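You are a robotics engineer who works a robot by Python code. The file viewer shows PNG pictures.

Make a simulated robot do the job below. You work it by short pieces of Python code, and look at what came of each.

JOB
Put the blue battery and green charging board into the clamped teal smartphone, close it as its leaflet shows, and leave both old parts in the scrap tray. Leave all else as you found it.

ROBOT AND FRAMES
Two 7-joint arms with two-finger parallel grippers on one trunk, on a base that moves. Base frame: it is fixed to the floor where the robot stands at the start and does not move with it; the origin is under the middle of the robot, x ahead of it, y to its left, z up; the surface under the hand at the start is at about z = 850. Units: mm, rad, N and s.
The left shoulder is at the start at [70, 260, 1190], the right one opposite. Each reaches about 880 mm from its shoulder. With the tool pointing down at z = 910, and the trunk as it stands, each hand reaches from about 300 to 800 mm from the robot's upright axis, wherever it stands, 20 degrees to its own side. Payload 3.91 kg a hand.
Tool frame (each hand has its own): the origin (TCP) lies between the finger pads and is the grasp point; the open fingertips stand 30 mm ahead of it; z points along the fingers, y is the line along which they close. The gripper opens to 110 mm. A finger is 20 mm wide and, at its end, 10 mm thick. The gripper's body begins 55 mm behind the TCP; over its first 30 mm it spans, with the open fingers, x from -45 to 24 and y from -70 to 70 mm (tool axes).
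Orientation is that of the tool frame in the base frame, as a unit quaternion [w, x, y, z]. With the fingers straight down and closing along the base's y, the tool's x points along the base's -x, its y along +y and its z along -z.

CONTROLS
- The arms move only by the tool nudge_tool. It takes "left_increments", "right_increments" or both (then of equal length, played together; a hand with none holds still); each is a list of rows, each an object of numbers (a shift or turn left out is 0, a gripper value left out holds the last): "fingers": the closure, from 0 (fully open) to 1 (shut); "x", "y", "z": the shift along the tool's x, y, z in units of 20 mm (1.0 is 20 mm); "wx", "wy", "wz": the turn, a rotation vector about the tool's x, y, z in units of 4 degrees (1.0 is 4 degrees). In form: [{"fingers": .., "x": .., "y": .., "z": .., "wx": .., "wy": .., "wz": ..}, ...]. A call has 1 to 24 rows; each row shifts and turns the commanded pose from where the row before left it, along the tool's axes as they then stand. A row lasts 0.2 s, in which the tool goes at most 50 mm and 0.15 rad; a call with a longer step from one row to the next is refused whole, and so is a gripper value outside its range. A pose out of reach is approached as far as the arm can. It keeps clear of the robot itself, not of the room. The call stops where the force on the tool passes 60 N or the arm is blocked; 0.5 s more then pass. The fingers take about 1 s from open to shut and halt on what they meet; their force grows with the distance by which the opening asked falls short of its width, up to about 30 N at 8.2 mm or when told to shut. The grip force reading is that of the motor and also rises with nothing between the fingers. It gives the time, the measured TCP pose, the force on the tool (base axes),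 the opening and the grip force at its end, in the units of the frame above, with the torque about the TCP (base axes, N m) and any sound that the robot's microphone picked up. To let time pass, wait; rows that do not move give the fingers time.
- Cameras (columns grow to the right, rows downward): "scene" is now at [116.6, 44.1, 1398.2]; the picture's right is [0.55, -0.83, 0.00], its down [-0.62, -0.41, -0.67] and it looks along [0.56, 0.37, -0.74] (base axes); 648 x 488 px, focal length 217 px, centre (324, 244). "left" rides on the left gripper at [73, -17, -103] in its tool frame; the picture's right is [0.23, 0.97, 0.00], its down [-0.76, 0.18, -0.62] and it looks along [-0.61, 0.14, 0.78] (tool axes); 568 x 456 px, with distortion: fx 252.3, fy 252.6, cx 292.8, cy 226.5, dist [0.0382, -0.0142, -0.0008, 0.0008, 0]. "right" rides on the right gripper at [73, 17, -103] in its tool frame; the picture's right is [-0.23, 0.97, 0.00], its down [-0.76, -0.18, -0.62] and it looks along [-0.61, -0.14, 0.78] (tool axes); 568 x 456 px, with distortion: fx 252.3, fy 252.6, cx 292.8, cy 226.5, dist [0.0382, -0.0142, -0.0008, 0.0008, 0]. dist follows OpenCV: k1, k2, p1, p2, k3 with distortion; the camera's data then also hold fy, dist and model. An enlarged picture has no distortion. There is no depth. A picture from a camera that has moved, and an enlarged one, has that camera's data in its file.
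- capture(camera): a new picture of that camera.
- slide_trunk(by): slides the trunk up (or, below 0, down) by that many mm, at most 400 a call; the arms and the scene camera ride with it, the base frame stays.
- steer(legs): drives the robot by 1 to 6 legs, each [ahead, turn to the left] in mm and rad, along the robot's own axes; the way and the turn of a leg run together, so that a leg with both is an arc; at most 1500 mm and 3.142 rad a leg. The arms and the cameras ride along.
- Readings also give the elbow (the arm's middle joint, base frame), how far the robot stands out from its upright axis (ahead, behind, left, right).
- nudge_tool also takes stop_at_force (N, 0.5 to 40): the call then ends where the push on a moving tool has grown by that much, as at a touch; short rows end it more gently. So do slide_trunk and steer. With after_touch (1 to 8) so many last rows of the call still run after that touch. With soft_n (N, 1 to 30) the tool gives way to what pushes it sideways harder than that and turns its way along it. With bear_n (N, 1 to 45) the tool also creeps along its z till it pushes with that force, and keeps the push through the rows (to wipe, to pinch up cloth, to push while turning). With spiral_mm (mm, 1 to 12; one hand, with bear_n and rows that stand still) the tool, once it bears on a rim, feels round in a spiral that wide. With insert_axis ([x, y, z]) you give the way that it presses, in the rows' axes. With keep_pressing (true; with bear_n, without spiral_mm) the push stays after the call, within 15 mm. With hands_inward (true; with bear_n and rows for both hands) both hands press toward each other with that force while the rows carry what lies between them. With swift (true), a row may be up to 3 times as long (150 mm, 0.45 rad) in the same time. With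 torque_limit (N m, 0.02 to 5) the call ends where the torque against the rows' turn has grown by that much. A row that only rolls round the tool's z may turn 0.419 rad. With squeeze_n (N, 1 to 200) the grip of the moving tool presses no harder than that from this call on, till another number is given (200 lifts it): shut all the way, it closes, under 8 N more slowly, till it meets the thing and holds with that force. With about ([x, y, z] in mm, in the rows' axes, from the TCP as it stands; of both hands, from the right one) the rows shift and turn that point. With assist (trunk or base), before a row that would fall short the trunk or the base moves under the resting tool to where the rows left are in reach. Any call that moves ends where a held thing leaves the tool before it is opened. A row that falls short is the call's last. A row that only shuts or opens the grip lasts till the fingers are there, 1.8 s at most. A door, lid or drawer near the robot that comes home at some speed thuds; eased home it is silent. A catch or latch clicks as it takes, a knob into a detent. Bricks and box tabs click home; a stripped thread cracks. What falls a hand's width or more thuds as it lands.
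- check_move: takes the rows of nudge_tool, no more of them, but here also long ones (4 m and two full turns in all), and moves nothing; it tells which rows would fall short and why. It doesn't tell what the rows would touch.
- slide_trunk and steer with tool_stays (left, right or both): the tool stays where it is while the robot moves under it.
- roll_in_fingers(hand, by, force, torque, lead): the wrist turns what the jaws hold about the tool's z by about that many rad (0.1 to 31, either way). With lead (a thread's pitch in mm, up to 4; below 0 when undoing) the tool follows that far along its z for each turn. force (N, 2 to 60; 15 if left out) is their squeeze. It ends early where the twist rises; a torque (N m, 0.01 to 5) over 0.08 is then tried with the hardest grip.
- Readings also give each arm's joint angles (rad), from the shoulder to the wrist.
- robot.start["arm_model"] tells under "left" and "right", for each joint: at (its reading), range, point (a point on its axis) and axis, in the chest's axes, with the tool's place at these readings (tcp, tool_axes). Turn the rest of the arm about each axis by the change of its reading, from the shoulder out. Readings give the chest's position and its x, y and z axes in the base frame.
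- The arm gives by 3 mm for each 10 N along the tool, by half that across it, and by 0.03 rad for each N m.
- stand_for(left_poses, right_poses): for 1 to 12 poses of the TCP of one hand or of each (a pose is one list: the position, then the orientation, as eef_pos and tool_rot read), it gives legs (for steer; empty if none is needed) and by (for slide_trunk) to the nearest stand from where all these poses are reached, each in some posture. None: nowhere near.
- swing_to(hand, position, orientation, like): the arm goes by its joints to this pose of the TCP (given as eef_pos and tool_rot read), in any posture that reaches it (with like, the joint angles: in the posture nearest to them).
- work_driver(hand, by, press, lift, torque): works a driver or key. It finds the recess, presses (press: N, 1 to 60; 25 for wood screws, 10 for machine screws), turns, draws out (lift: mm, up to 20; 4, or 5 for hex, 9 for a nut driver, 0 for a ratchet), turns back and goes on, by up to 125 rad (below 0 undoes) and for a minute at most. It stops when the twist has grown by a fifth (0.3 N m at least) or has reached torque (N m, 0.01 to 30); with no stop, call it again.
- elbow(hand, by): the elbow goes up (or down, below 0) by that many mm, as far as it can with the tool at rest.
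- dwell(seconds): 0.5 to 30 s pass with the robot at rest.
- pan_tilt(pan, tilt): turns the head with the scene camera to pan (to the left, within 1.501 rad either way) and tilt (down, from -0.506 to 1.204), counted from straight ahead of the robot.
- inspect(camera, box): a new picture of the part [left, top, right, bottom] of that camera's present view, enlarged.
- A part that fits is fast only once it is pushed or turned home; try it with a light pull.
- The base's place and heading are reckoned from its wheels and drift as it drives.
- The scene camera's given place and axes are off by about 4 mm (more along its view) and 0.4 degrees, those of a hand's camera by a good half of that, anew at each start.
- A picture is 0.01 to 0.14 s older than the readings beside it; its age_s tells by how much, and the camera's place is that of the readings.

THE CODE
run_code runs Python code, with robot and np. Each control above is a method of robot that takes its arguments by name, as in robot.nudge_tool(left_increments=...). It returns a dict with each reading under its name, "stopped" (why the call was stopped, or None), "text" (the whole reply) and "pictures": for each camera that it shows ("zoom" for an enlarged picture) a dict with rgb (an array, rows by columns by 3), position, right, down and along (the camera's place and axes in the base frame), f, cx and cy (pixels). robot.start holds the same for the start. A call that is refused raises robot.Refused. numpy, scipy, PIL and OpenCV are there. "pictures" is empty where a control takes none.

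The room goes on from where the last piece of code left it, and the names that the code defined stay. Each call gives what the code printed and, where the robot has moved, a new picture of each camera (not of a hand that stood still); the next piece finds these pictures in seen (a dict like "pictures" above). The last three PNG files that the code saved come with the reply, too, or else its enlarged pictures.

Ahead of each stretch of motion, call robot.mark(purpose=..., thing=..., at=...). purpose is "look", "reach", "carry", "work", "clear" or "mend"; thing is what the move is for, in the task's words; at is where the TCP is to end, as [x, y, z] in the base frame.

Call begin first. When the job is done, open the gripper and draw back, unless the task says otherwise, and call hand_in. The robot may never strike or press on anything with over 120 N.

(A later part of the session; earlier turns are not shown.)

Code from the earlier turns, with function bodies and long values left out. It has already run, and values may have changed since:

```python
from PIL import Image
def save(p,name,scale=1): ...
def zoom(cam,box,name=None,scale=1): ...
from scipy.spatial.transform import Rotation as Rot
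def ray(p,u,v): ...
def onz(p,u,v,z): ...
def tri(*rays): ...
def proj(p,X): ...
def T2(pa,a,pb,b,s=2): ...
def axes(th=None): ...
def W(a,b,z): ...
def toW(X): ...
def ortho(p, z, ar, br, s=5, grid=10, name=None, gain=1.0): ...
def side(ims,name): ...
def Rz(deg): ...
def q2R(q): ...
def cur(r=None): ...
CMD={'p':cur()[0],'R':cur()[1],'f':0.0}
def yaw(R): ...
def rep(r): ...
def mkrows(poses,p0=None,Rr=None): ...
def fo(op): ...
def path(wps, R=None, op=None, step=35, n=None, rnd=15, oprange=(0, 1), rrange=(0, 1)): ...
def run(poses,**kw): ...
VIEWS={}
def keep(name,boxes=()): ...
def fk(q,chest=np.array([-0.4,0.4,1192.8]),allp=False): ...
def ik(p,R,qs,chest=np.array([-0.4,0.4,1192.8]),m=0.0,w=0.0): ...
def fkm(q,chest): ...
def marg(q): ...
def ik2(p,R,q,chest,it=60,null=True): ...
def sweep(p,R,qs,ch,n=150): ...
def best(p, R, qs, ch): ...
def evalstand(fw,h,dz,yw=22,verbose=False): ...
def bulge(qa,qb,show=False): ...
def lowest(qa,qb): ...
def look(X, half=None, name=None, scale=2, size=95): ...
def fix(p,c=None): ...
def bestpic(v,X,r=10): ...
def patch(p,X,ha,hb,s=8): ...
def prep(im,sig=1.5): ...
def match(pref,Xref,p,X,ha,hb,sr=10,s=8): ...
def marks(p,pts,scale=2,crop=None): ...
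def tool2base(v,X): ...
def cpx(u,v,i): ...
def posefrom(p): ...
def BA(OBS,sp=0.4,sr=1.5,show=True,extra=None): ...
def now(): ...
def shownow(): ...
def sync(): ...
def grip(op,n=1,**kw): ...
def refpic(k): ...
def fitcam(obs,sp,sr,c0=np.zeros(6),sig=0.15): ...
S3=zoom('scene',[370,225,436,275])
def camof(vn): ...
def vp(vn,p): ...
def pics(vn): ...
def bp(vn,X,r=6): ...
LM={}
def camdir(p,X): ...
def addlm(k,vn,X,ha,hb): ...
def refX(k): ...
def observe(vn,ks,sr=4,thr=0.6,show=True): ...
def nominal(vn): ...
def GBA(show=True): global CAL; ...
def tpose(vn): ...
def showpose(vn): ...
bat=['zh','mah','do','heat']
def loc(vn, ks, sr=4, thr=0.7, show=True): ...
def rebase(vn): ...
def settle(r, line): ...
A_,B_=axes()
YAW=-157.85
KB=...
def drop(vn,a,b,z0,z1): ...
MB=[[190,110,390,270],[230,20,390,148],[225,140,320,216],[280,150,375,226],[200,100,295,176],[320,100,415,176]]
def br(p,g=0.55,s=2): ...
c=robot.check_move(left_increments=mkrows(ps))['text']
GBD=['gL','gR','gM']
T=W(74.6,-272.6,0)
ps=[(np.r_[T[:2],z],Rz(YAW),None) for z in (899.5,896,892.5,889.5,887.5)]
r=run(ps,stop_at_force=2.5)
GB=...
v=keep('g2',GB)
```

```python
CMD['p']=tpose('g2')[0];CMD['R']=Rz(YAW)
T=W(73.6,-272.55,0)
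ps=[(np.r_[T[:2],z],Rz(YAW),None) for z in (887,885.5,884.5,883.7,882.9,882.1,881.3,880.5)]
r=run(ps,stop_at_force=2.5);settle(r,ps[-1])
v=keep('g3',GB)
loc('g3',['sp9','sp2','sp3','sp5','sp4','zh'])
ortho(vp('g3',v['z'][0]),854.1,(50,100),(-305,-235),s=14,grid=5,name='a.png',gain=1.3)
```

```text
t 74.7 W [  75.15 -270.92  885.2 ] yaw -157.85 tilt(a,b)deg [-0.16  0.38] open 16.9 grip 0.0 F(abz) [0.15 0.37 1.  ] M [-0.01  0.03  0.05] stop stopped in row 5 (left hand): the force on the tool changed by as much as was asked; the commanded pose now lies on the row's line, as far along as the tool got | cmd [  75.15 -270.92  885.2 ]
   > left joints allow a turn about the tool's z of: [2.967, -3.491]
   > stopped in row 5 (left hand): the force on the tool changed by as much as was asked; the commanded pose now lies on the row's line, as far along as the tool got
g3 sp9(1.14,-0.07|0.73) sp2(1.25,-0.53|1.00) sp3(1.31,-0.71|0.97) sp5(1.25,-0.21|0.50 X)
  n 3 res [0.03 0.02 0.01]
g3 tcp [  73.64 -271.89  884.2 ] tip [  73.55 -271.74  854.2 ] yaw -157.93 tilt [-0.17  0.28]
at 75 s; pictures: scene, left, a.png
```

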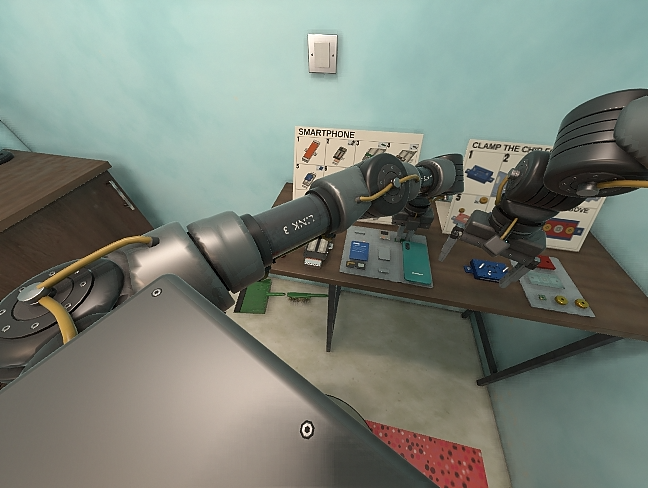

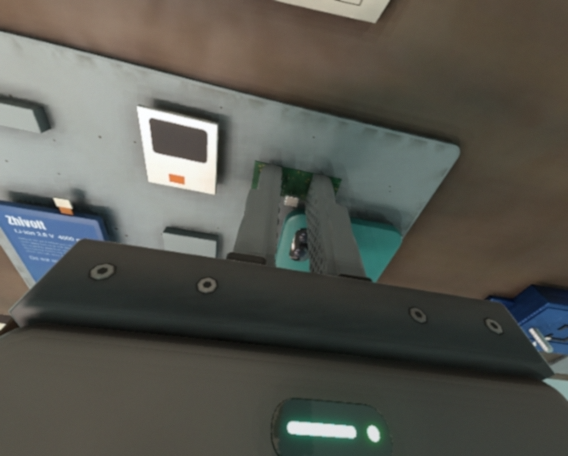

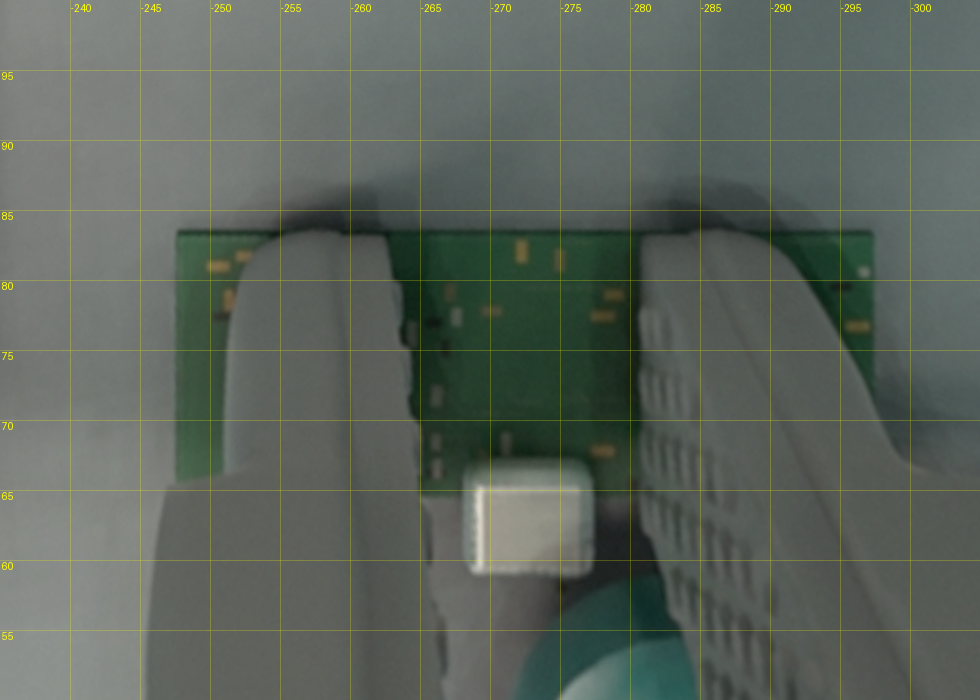

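```python
CMD['p']=tpose('g3')[0];CMD['R']=Rz(YAW)
T=CMD['p']-0.5*B_+[0,0,0.1]
r=run([(T,Rz(YAW),None),(T,Rz(YAW),1.0)],squeeze_n=16)
v=keep('g4',GB)
loc('g4',['sp9','sp2','sp3','sp4'])
ortho(vp('g4',v['z'][0]),854.1,(50,100),(-305,-235),s=14,grid=5,name='a.png',gain=1.3)
```

```text
t 75.8 W [  73.62 -272.03  885.7 ] yaw -157.85 tilt(a,b)deg [0.07 0.34] open 7.9 grip 17.9 F(abz) [-0.23 -0.56 -0.8 ] M [-0.04 -0.    0.01] stop None | cmd [  73.64 -272.39  884.3 ]
   > left joints allow a turn about the tool's z of: [2.967, -3.491]
g4 sp9(0.98,-0.10|0.73) sp2(1.10,-0.57|0.99) sp3(1.14,-0.73|0.98)
  n 3 res [0.03 0.02 0.  ]
g4 tcp [  72.7  -272.75  883.76] tip [  72.74 -272.53  853.76] yaw -158.02 tilt [0.07 0.42]
at 76 s; pictures: scene, left, a.png
```

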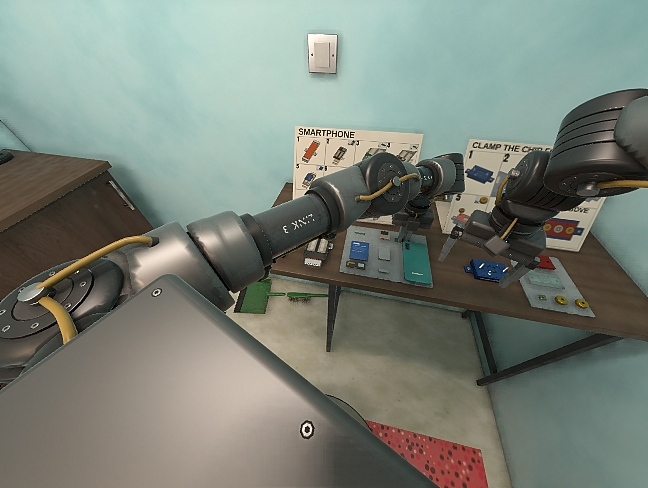

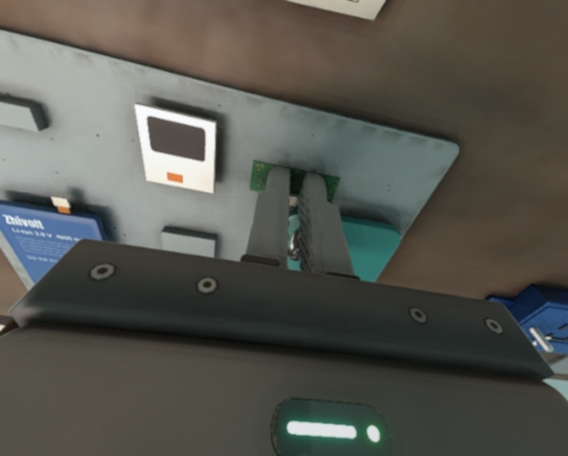

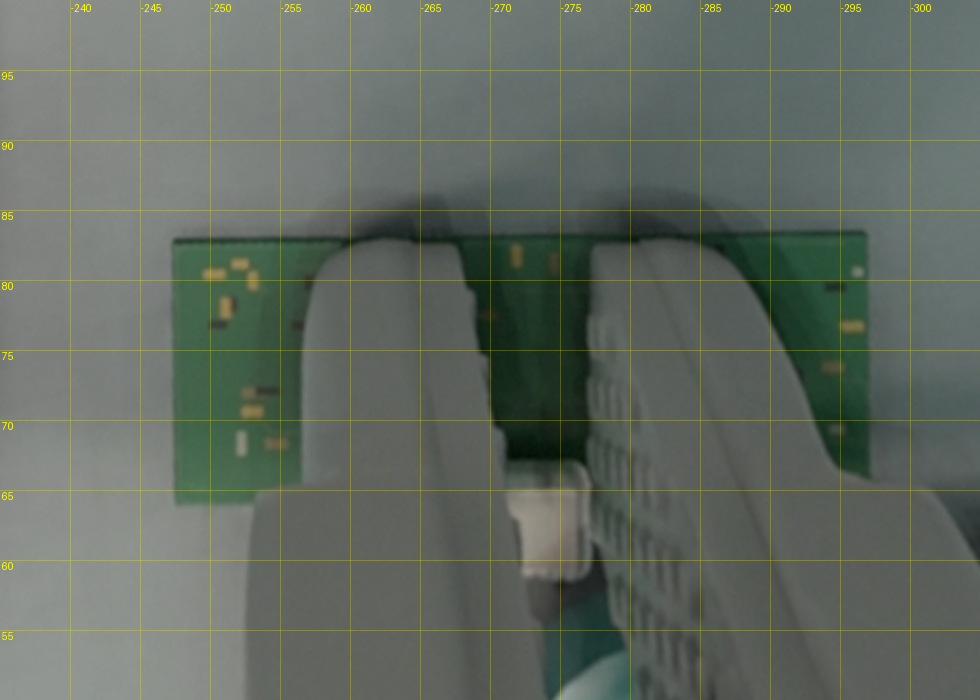

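```python
CMD['p']=tpose('g4')[0];CMD['R']=Rz(YAW)
p0=CMD['p'].copy()
robot.mark(purpose='carry',thing='green charging board',at=W(-61.5,-0.85,901).tolist())
ps=[(p0+1.2*A_+[0,0,1.5],Rz(YAW),None),(p0+2.5*A_+[0,0,5],Rz(YAW),None),(p0+3*A_+[0,0,12],Rz(YAW),None),(p0+3*A_+[0,0,22],Rz(YAW),None)]
r=run(ps)
v=keep('g5',GB)
ortho(fix(v['z'][0]),posefrom(v['full'])[0][2]-29.8,(50,100),(-305,-235),s=14,grid=5,name='c.png',gain=1.3)
if r['left_opening']>6 and not r['stopped']:
    ps=path([W(70,-264,922),W(-56,-14,922),W(-61.5,-0.85,912)],Rz(YAW),step=42,rnd=14)
    print(robot.check_move(left_increments=mkrows(ps))['text'])
    r=run(ps)
    v=keep('g6',KB)
    P4=['adL','adR','clL1','clL2','clR1','clR2']
    loc('g6',P4+bat)
    save(v['z'][0],'a.png',2);zoom('scene',[294,236,338,270],'b.png',2)
```

```text
t 77.1 W [  77.22 -272.73  907.8 ] yaw -157.85 tilt(a,b)deg [0.07 0.34] open 7.9 grip 17.5 F(abz) [0.67 0.05 0.5 ] M [0.02 0.01 0.01] stop None | cmd [  75.7  -272.75  905.76]
   > left joints allow a turn about the tool's z of: [2.793, -3.491]
every row is in reach
t 79.7 W [-58.9   -0.09 912.1 ] yaw -157.99 tilt(a,b)deg [0.04 0.22] open 7.9 grip 17.7 F(abz) [-0.65  0.26 -0.5 ] M [-0.    0.02  0.01] stop None | cmd [-61.5   -0.85 912.  ]
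   > left joints allow a turn about the tool's z of: [3.142, -2.793]
g6 adL(0.17,-1.15|0.95) adR(0.21,-1.20|0.97) clL1(0.14,-1.16|0.97) clL2(0.21,-1.13|0.99) clR1(0.21,-1.22|0.99) clR2(0.23,-1.24|0.99) do(0.26,-1.43|0.97) heat(0.28,-1.48|0.98)
  n 8 res [0.02 0.02 0.04 0.02 0.02 0.02 0.02 0.  ]
g6 tcp [-60.06  -0.57 910.41] tip [-59.97  -0.46 880.41] yaw -158.00 tilt [0.18 0.22]
at 80 s; pictures: scene, left, c.png, a.png, b.png
```

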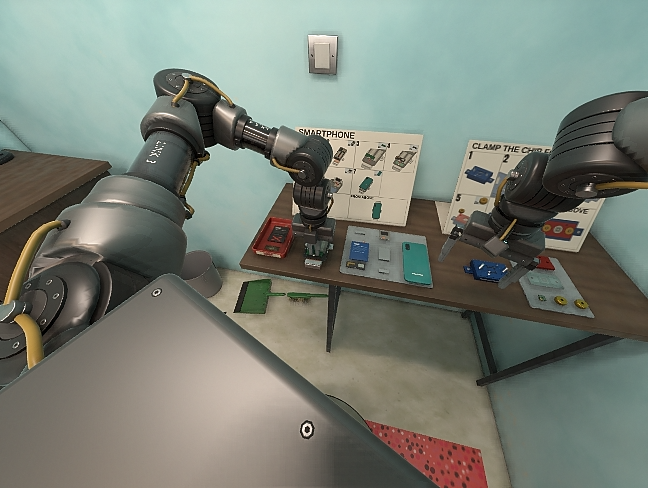

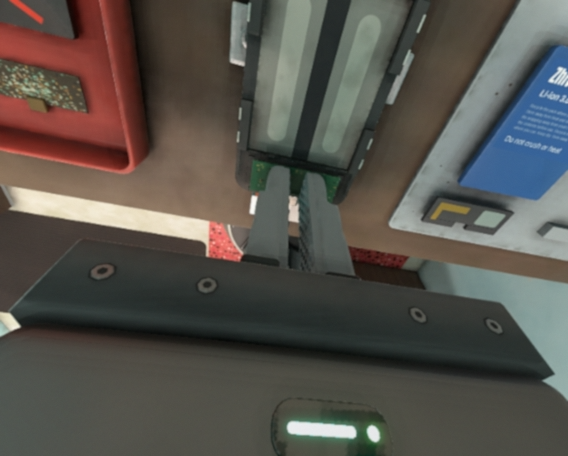

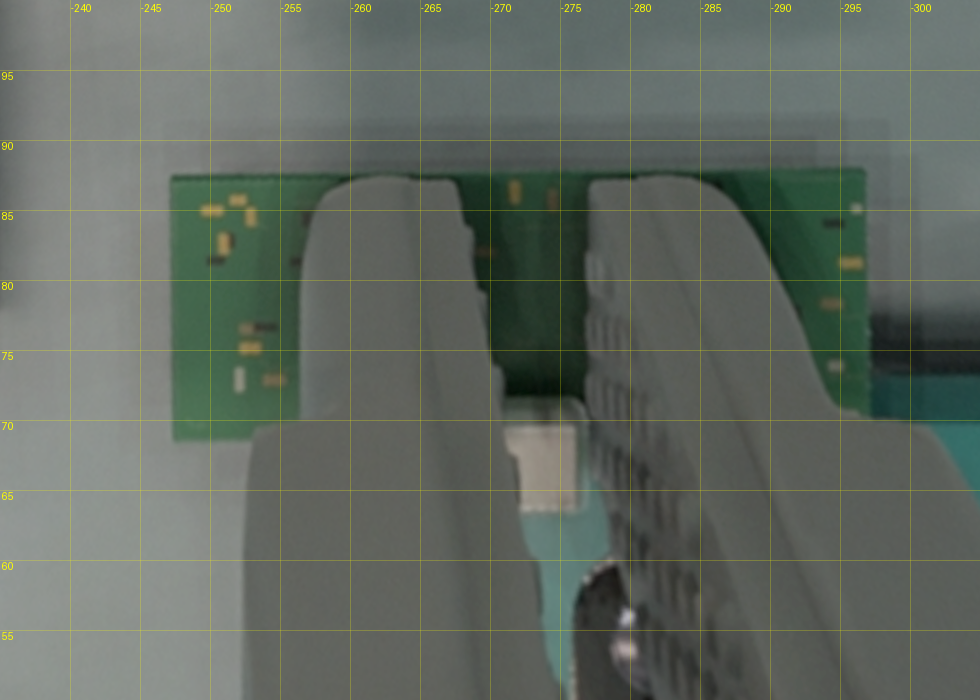

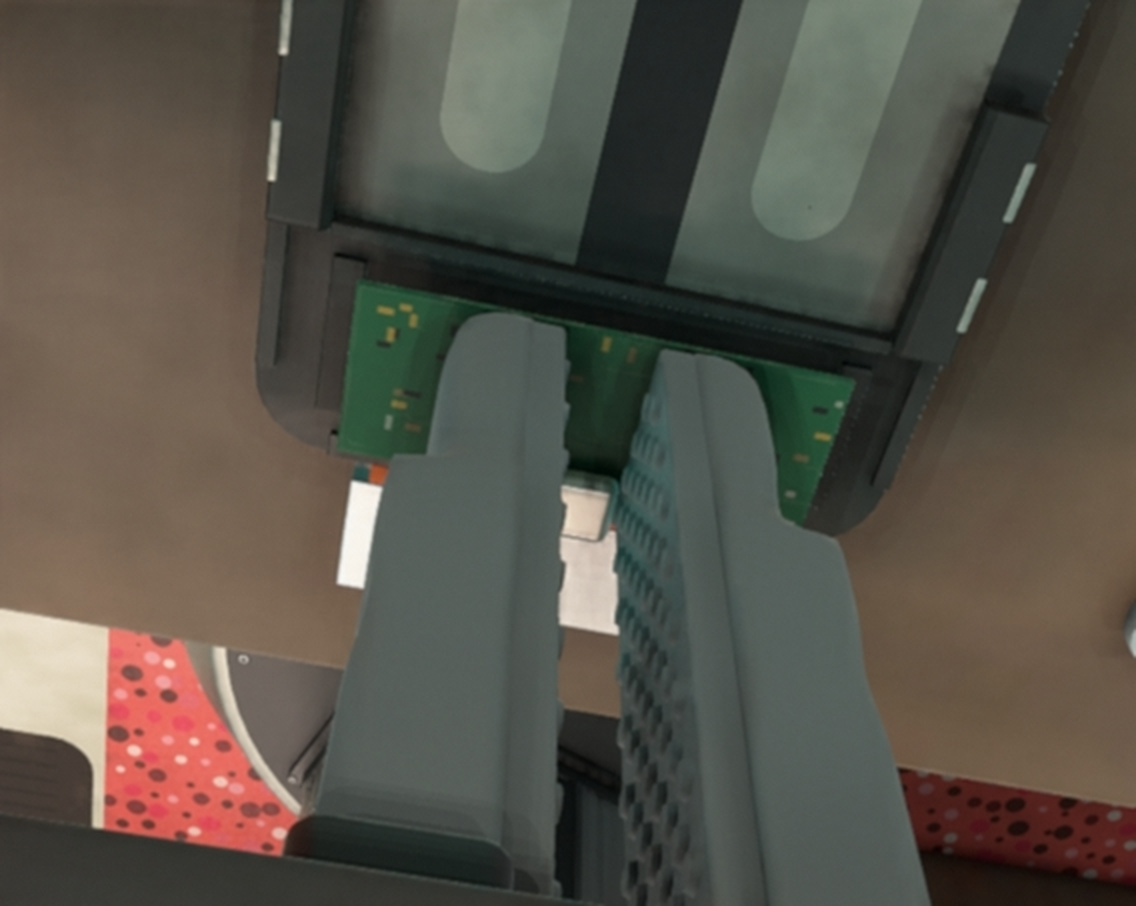

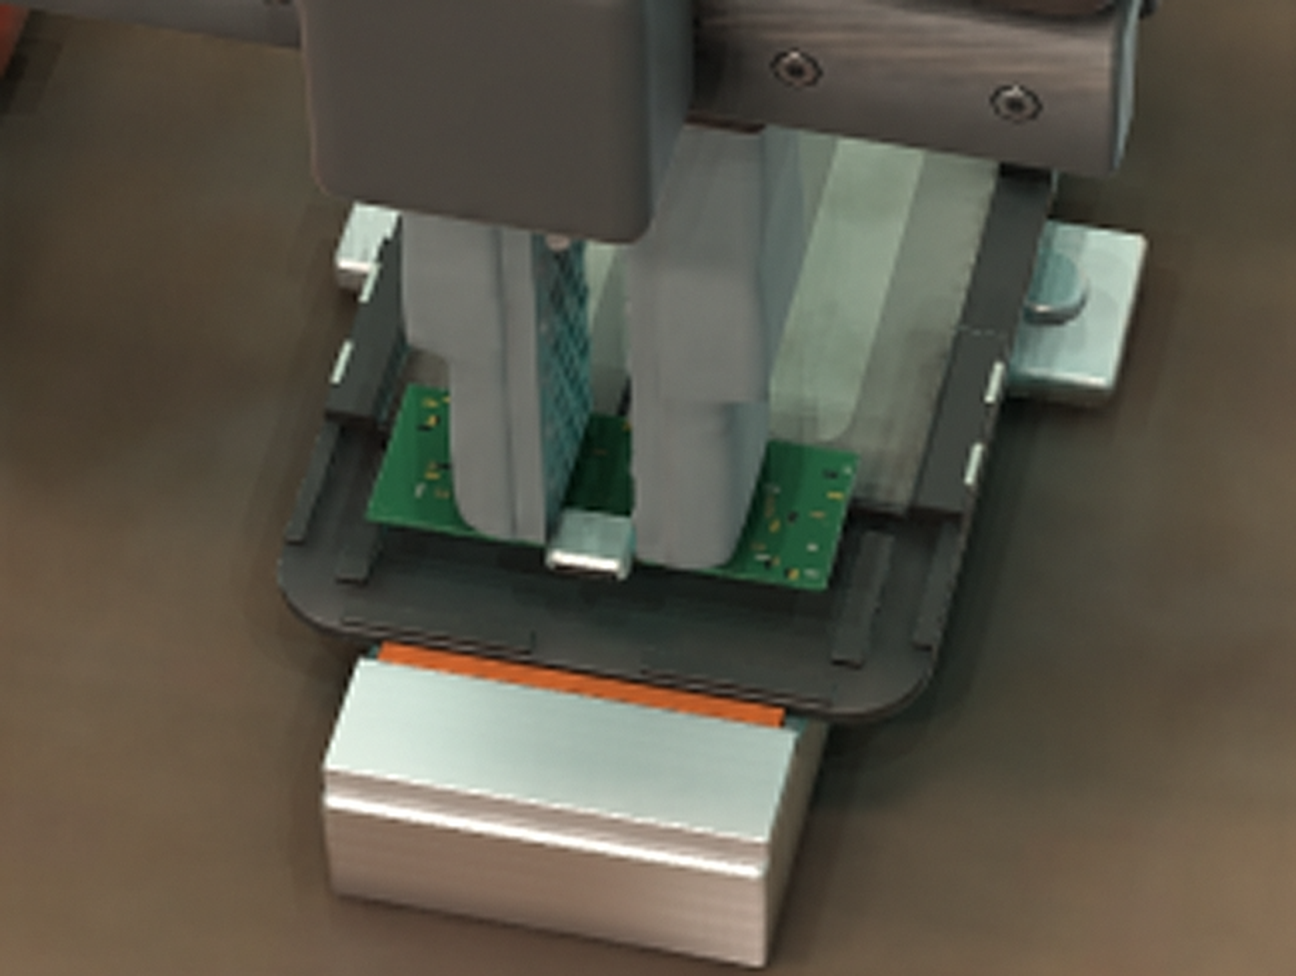

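```python
def rigid(Xs,Ys):
    # planar fit: seat points Xs, present points Ys (W frame); gives shift of the middle and turn
    Xs=np.array(Xs)[:,:2];Ys=np.array(Ys)[:,:2];xm,ym=Xs.mean(0),Ys.mean(0);x=Xs-xm;y=Ys-ym
    th=np.arctan2((x[:,0]*y[:,1]-x[:,1]*y[:,0]).sum(),(x*y).sum());sc=np.sqrt((y*y).sum()/(x*x).sum())
    Rm=np.array([[np.cos(th),-np.sin(th)],[np.sin(th),np.cos(th)]]);return (lambda c:ym+Rm@(np.array(c)-xm)-np.array(c)),np.degrees(th),sc
def partoff(vn,refvn,feats,dz,centre,sr=3.5,guess=(0,0),show=True):
    Xs=[];Ys=[];o=[]
    for (a,b,z,ha,hb) in feats:
        X=W(a,b,z);X2=W(a+guess[0],b+guess[1],z+dz);pr=bp(refvn,X,max(ha,hb));p=bp(vn,X2,max(ha,hb))
        if p is None or pr is None: continue
        Y,sc=match(pr,X,p,X2,ha,hb,sr=sr);d=toW(Y)-toW(X);o.append('(%.2f,%.2f|%.2f)'%(d[0],d[1],sc))
        if sc>0.55: Xs.append(toW(X));Ys.append(toW(Y))
    f,th,sc=rigid(Xs,Ys);d=f(centre)
    if show: print(' '.join(o),'-> part off seat by',d,'turn %.2f deg'%th,'scale %.4f'%sc)
    return d,th
zB=LM['obM']['X'][2]
BF=[(-55.3,20.3,zB,2.6,2.6),(-57.5,-23.7,zB,4.6,1.7),(-54,-1.6,zB,1.5,2.6)]
P,R=tpose('g6');dz=P[2]-tpose('o3')[0][2];print(dz)
partoff('g6','o1',BF,dz,(-61.65,-0.85))
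a=ortho(bp('o1',W(-61,0,zB),27),zB,(-80,-45),(-35,35),s=16,grid=5,gain=1.5);b=ortho(bp('g6',W(-61,0,zB+dz),27),zB+dz,(-80,-45),(-35,35),s=16,grid=5,gain=1.5)
Image.fromarray(np.vstack([np.array(a),np.array(b)])).save('a.png')
```

```text
9.813945731086505
(2.23,0.56|0.98) (2.69,0.49|0.91) (2.43,0.60|0.60) -> part off seat by [2.44 0.49] turn 0.60 deg scale 1.0010
at 80 s; pictures: a.png
```

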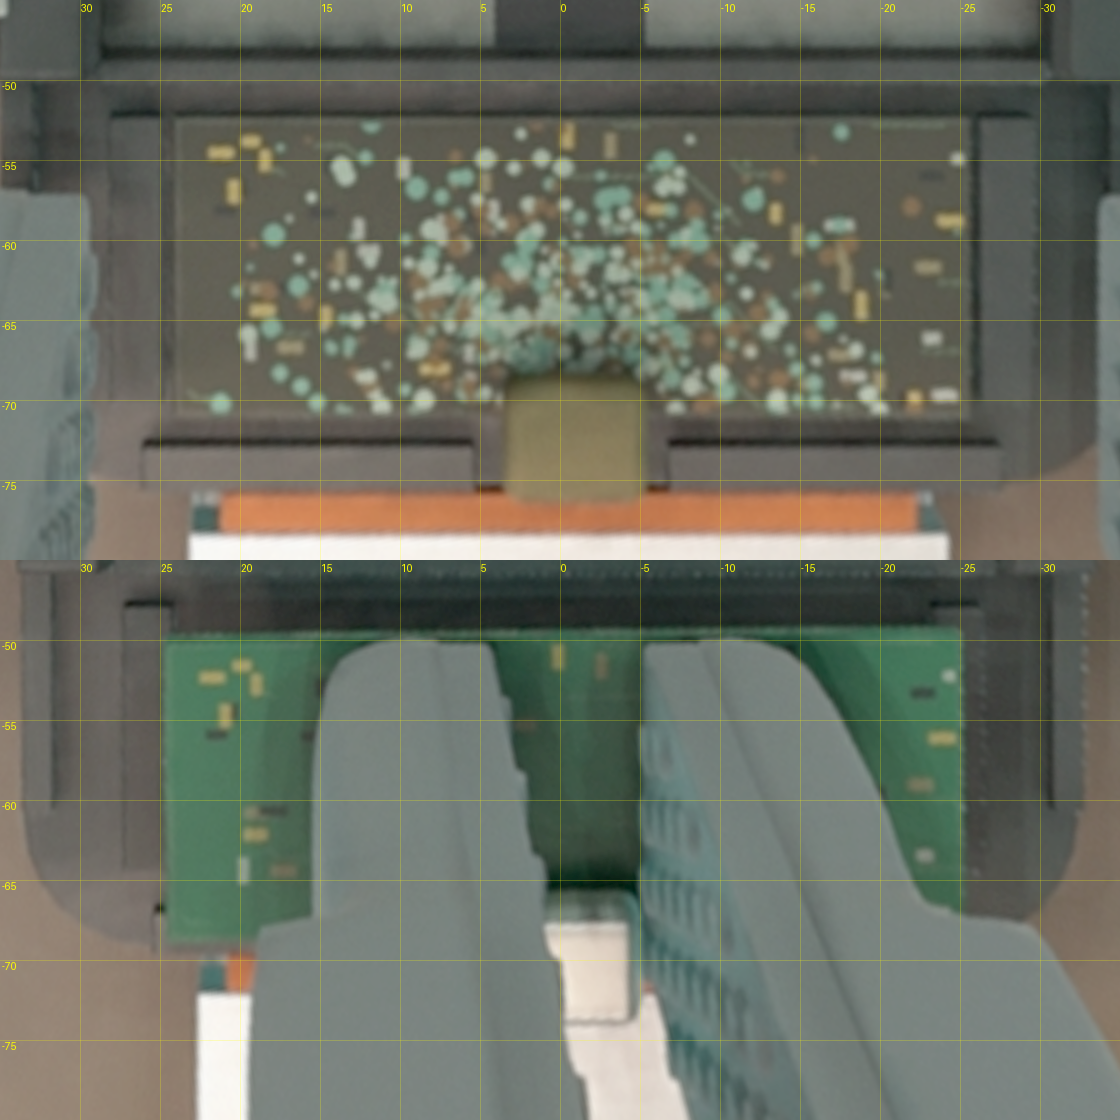

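```python
def approach(vn,d,th,z,n=3,**kw):
    CMD['p']=tpose(vn)[0];p0=CMD['p'].copy();R0_=CMD['R']
    T=p0-d[0]*A_-d[1]*B_;Rn=Rot.from_euler('z',-th,degrees=True)*R0_
    ps=[]
    for k in range(1,n+1):
        u=min(1,k/max(1,n-1));s=k/n;s=s*(2-s) if n>2 else s
        ps.append((np.r_[(p0+(T-p0)*u)[:2],p0[2]+(z-p0[2])*s],Rot.from_euler('z',-th*u,degrees=True)*R0_,None))
    r=run(ps,**kw);settle(r,ps[-1]);return r
zS=tpose('o3')[0][2]
r=approach('g6',(2.44,0.49),0.6,zS+3,stop_at_force=3)
v=keep('g7',KB);P,R=loc('g7',P4+bat)
d,th=partoff('g7','o1',BF,P[2]-zS,(-61.65,-0.85))
```

```text
t 80.5 W [-60.54   0.14 906.8 ] yaw -158.44 tilt(a,b)deg [0.18 0.31] open 7.9 grip 17.8 F(abz) [ 0.59 -0.13 -0.2 ] M [0.   0.   0.02] stop None | cmd [-62.5   -1.06 903.6 ]
   > left joints allow a turn about the tool's z of: [3.142, -2.793]
g7 adL(-0.60,0.23|0.98) adR(-0.64,0.37|0.99) clL1(-0.61,0.10|0.96) clL2(-0.64,0.11|0.99) clR1(-0.66,0.53|0.99) clR2(-0.70,0.50|1.00) do(-0.95,0.97|0.97) heat(-0.96,1.11|0.97)
  n 8 res [0.03 0.03 0.04 0.01 0.02 0.02 0.02 0.01]
g7 tcp [-61.7   -1.23 905.25] tip [-61.68  -1.07 875.25] yaw -158.49 tilt [0.06 0.3 ]
(0.71,-0.08|0.97) (0.80,-0.13|0.92) (0.71,-0.06|0.55) -> part off seat by [ 0.74 -0.11] turn 0.13 deg scale 1.0009
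at 81 s; pictures: scene, left, 481_zoom.png, 482_zoom.png, 483_zoom.png
```

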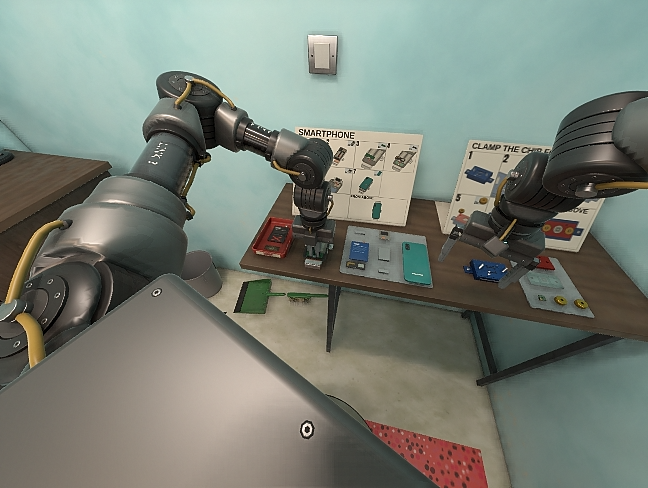

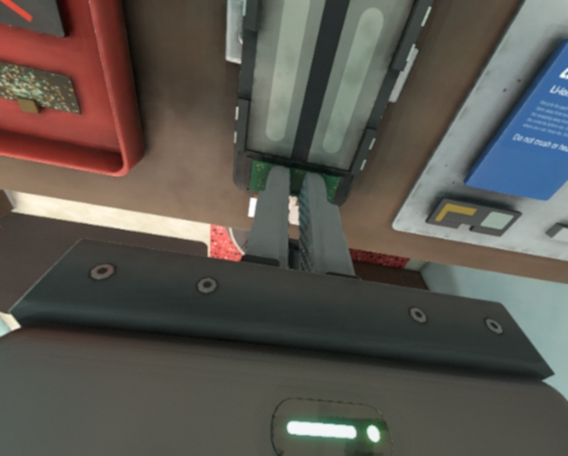

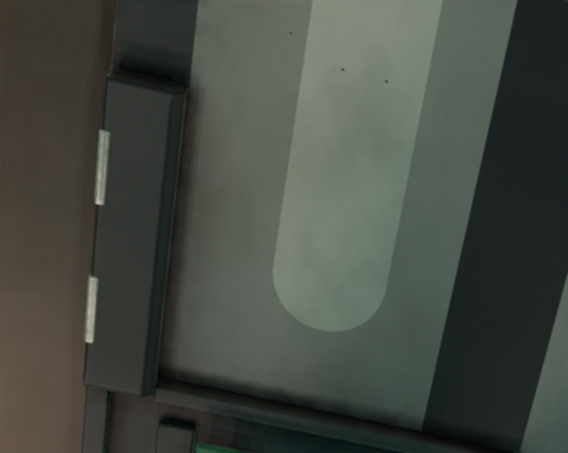

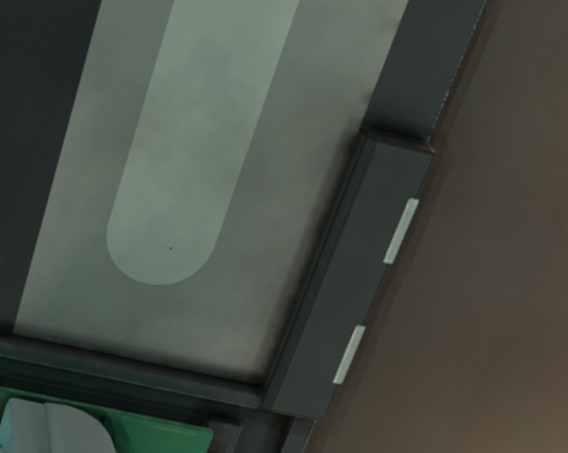

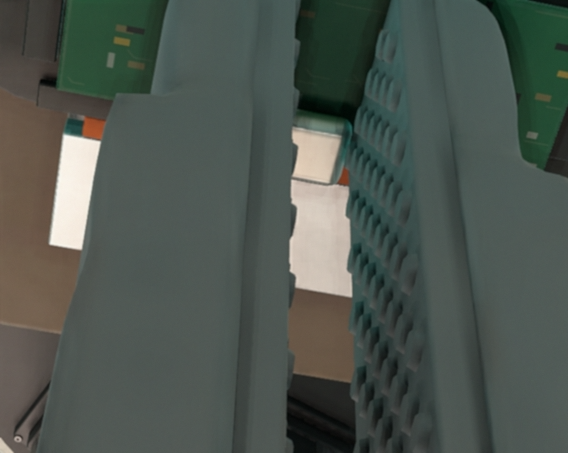

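```python
r=approach('g7',d,0.1,zS+1.7,n=2,stop_at_force=3)
v=keep('g8',KB);P,R=loc('g8',P4+bat)
d,th=partoff('g8','o1',BF,P[2]-zS,(-61.65,-0.85))
save(v['z'][0],'a.png',1)
```

```text
t 81.2 W [-62.12  -0.29 902.2 ] yaw -158.44 tilt(a,b)deg [0.18 0.31] open 7.9 grip 18.4 F(abz) [ 0.24  0.33 -1.4 ] M [ 0.    0.   -0.06] stop None | cmd [-62.44  -1.12 902.3 ]
   > left joints allow a turn about the tool's z of: [3.142, -2.967]
g8 adL(-1.18,-0.14|0.98) adR(-1.19,-0.29|0.98) clL1(-1.26,-0.08|0.96) clL2(-1.19,-0.05|0.98) clR1(-1.20,-0.35|1.00) clR2(-1.15,-0.38|1.00) do(-1.05,-0.77|0.97)
  n 7 res [0.02 0.01 0.04 0.01 0.03 0.   0.02]
g8 tcp [-62.36  -1.19 902.13] tip [-62.28  -1.04 872.13] yaw -158.46 tilt [0.16 0.29]
(0.08,-0.07|0.95) (0.19,-0.13|0.92) (0.10,-0.06|0.52) -> part off seat by [ 0.13 -0.11] turn 0.15 deg scale 1.0012
at 81 s; pictures: scene, left, a.png
```

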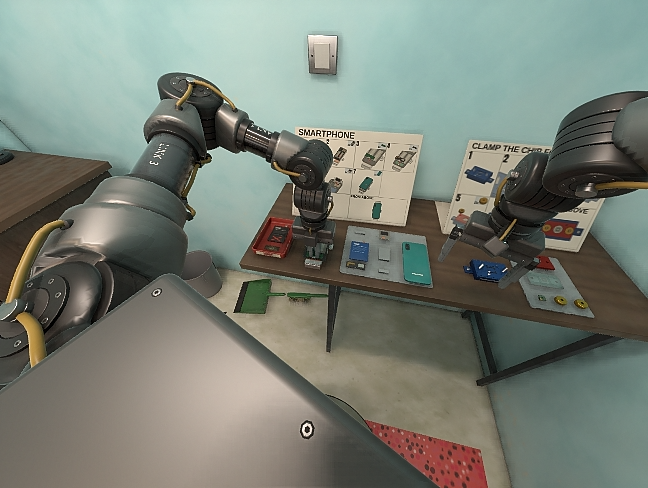

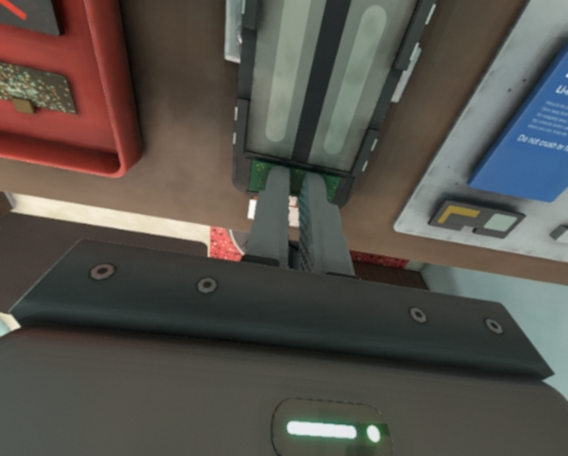

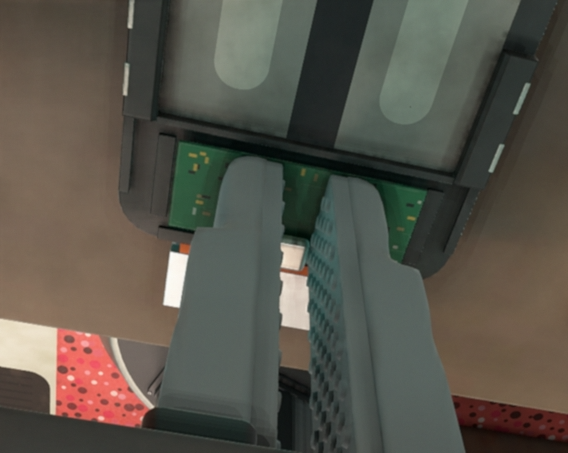

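```python
def press(vn,d,zs,F,depth=6,step=0.8):
    CMD['p']=tpose(vn)[0];T=CMD['p']-d[0]*A_-d[1]*B_
    zz=np.arange(CMD['p'][2]-step,zs-depth,-step)[:24]
    ps=[(np.r_[T[:2],z],CMD['R'],None) for z in zz]
    r=run(ps,stop_at_force=F);settle(r,ps[-1]);return r
robot.mark(purpose='work',thing='green charging board',at=np.r_[CMD['p'][:2],zS].tolist())
r=press('g8',d,zS,12,depth=7,step=1.0)
v=keep('g9',KB);P,R=loc('g9',P4+bat)
d,th=partoff('g9','o1',BF,0,(-61.65,-0.85))
save(v['z'][0],'a.png',2);zoom('scene',[294,240,334,270],'b.png',2)
```

```text
t 83.4 W [-61.93  -0.37 900.8 ] yaw -158.44 tilt(a,b)deg [0.18 0.31] open 7.9 grip 17.2 F(abz) [-0.02 -0.32  0.6 ] M [-0.01  0.    0.01] stop stopped in row 8 (left hand): the force on the tool changed by as much as was asked; the commanded pose now lies on the row's line, as far along as the tool got | cmd [-61.93  -0.37 900.8 ]
   > left joints allow a turn about the tool's z of: [3.142, -2.967]
   > heard: snap
   > stopped in row 8 (left hand): the force on the tool changed by as much as was asked; the commanded pose now lies on the row's line, as far along as the tool got
g9 adL(1.03,1.37|0.98) adR(0.99,1.37|0.99) clL1(0.97,1.33|0.96) clL2(1.00,1.35|0.99) clR1(0.96,1.41|0.99) clR2(0.96,1.37|1.00) do(0.83,1.35|0.97)
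  n 7 res [0.03 0.02 0.04 0.01 0.02 0.02 0.04]
g9 tcp [-62.44  -1.06 900.44] tip [-62.44  -0.93 870.44] yaw -158.47 tilt [-0.01  0.24]
(-0.02,0.05|0.97) (0.03,-0.01|0.93) (-0.02,0.06|0.57) -> part off seat by [-0.    0.03] turn 0.07 deg scale 1.0011
at 83 s; pictures: scene, a.png, b.png
```

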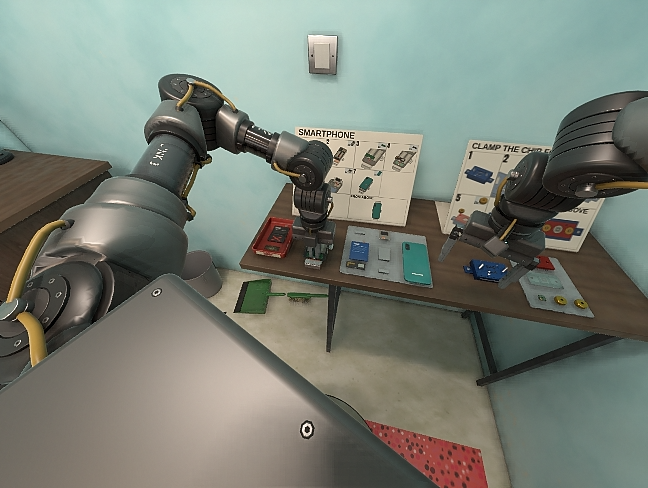

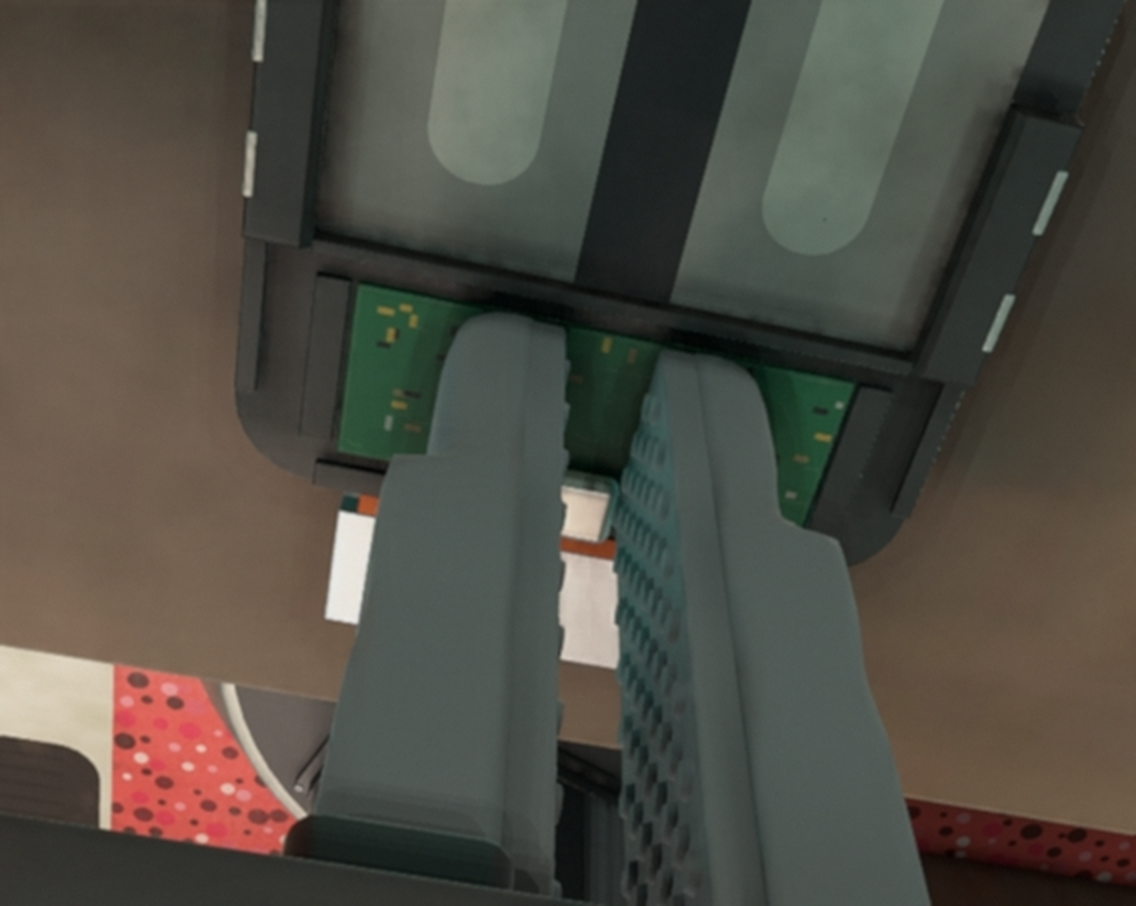

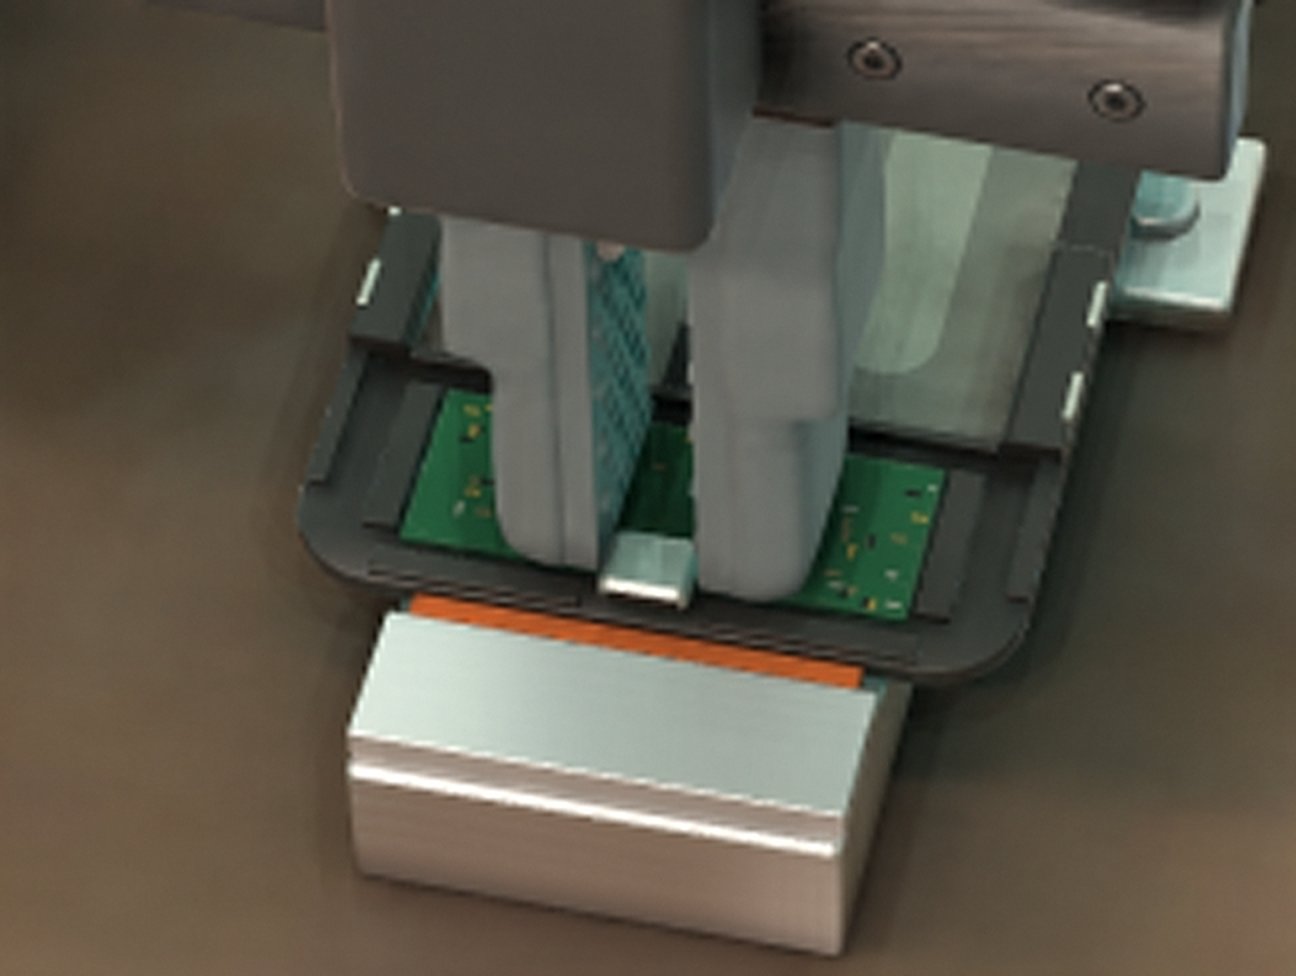

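```python
CMD['p']=tpose('g9')[0]
robot.mark(purpose='clear',thing='green charging board',at=(CMD['p']+[0,0,18]).tolist())
r=run([(CMD['p']+[0,0,0.3],CMD['R'],fo(15)),(CMD['p']+[0,0,0.3],CMD['R'],fo(15))])
Tk=tpose('k7')[0];print(toW(Tk))
T=np.r_[Tk[:2],903]
robot.mark(purpose='reach',thing='speaker over the charging board',at=Tk.tolist())
ps=path([CMD['p']+[0,0,19],np.r_[Tk[:2]+10*B_[:2],919],T],Rz(YAW),op=68,step=36,rnd=14,oprange=(0.2,0.8))
r=run(ps,squeeze_n=200)
MB2=MB+[[0,70,130,180]]
v=keep('k8',MB2);P,R=loc('k8',bat+['sp6','sp7','obL','clR1','clR2','jawR'][:2]+['clR1','clR2','jawR','jawL','adR'])
SF=[(-56.3,20.9,874.2,4.5,5),(-55.5,-22.1,874.2,4,4),(-63,-10.5,874.2,4,4),(-56,4,874.2,4,4)]
# speaker on the rest, in the map
partoff('k8','k2',SF,Tk[2]-tpose('k3')[0][2],(-61.2,-0.8),guess=(-6,-128.3))
zoom('scene',[294,240,334,270],'b.png',2)
```

```text
t 84.1 W [-62.47  -0.37 900.8 ] yaw -158.44 tilt(a,b)deg [0.18 0.31] open 15.1 grip 0.0 F(abz) [ 0.91 -0.15  0.4 ] M [-0.02 -0.04 -0.02] stop None | cmd [-62.44  -1.06 900.74]
   > left joints allow a turn about the tool's z of: [3.142, -2.967]
[ -67.35 -128.95  890.04]
t 85.8 W [ -66.18 -128.05  904.4 ] yaw -157.74 tilt(a,b)deg [-0.11  0.02] open 68.1 grip 0.2 F(abz) [-0.74  0.3  -0.3 ] M [-0.   -0.03 -0.01] stop None | cmd [ -67.35 -128.95  903.  ]
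   > left joints allow a turn about the tool's z of: [3.316, -2.793]
k8 do(-0.83,-1.23|0.96) heat(-0.86,-1.27|0.96) sp6(-1.21,-1.01|0.61 X) sp7(-0.81,-1.25|0.88) clR1(-0.80,-1.13|0.97) clR2(-0.73,-1.15|0.90) jawR(-0.96,-1.02|0.87) jawL(-0.69,-1.07|0.99) adR(-0.78,-1.19|0.96)
  n 8 res [0.02 0.02 0.08 0.03 0.03 0.09 0.07 0.05]
k8 tcp [ -67.53 -128.94  902.33] tip [ -67.47 -128.9   872.33] yaw -157.88 tilt [0.12 0.07]
(-6.22,-128.00|0.99) (-6.26,-127.98|0.99) (-6.25,-127.96|1.00) (-6.25,-127.97|1.00) -> part off seat by [  -6.25 -127.97] turn -0.05 deg scale 0.9995
at 86 s; pictures: scene, left, b.png
```

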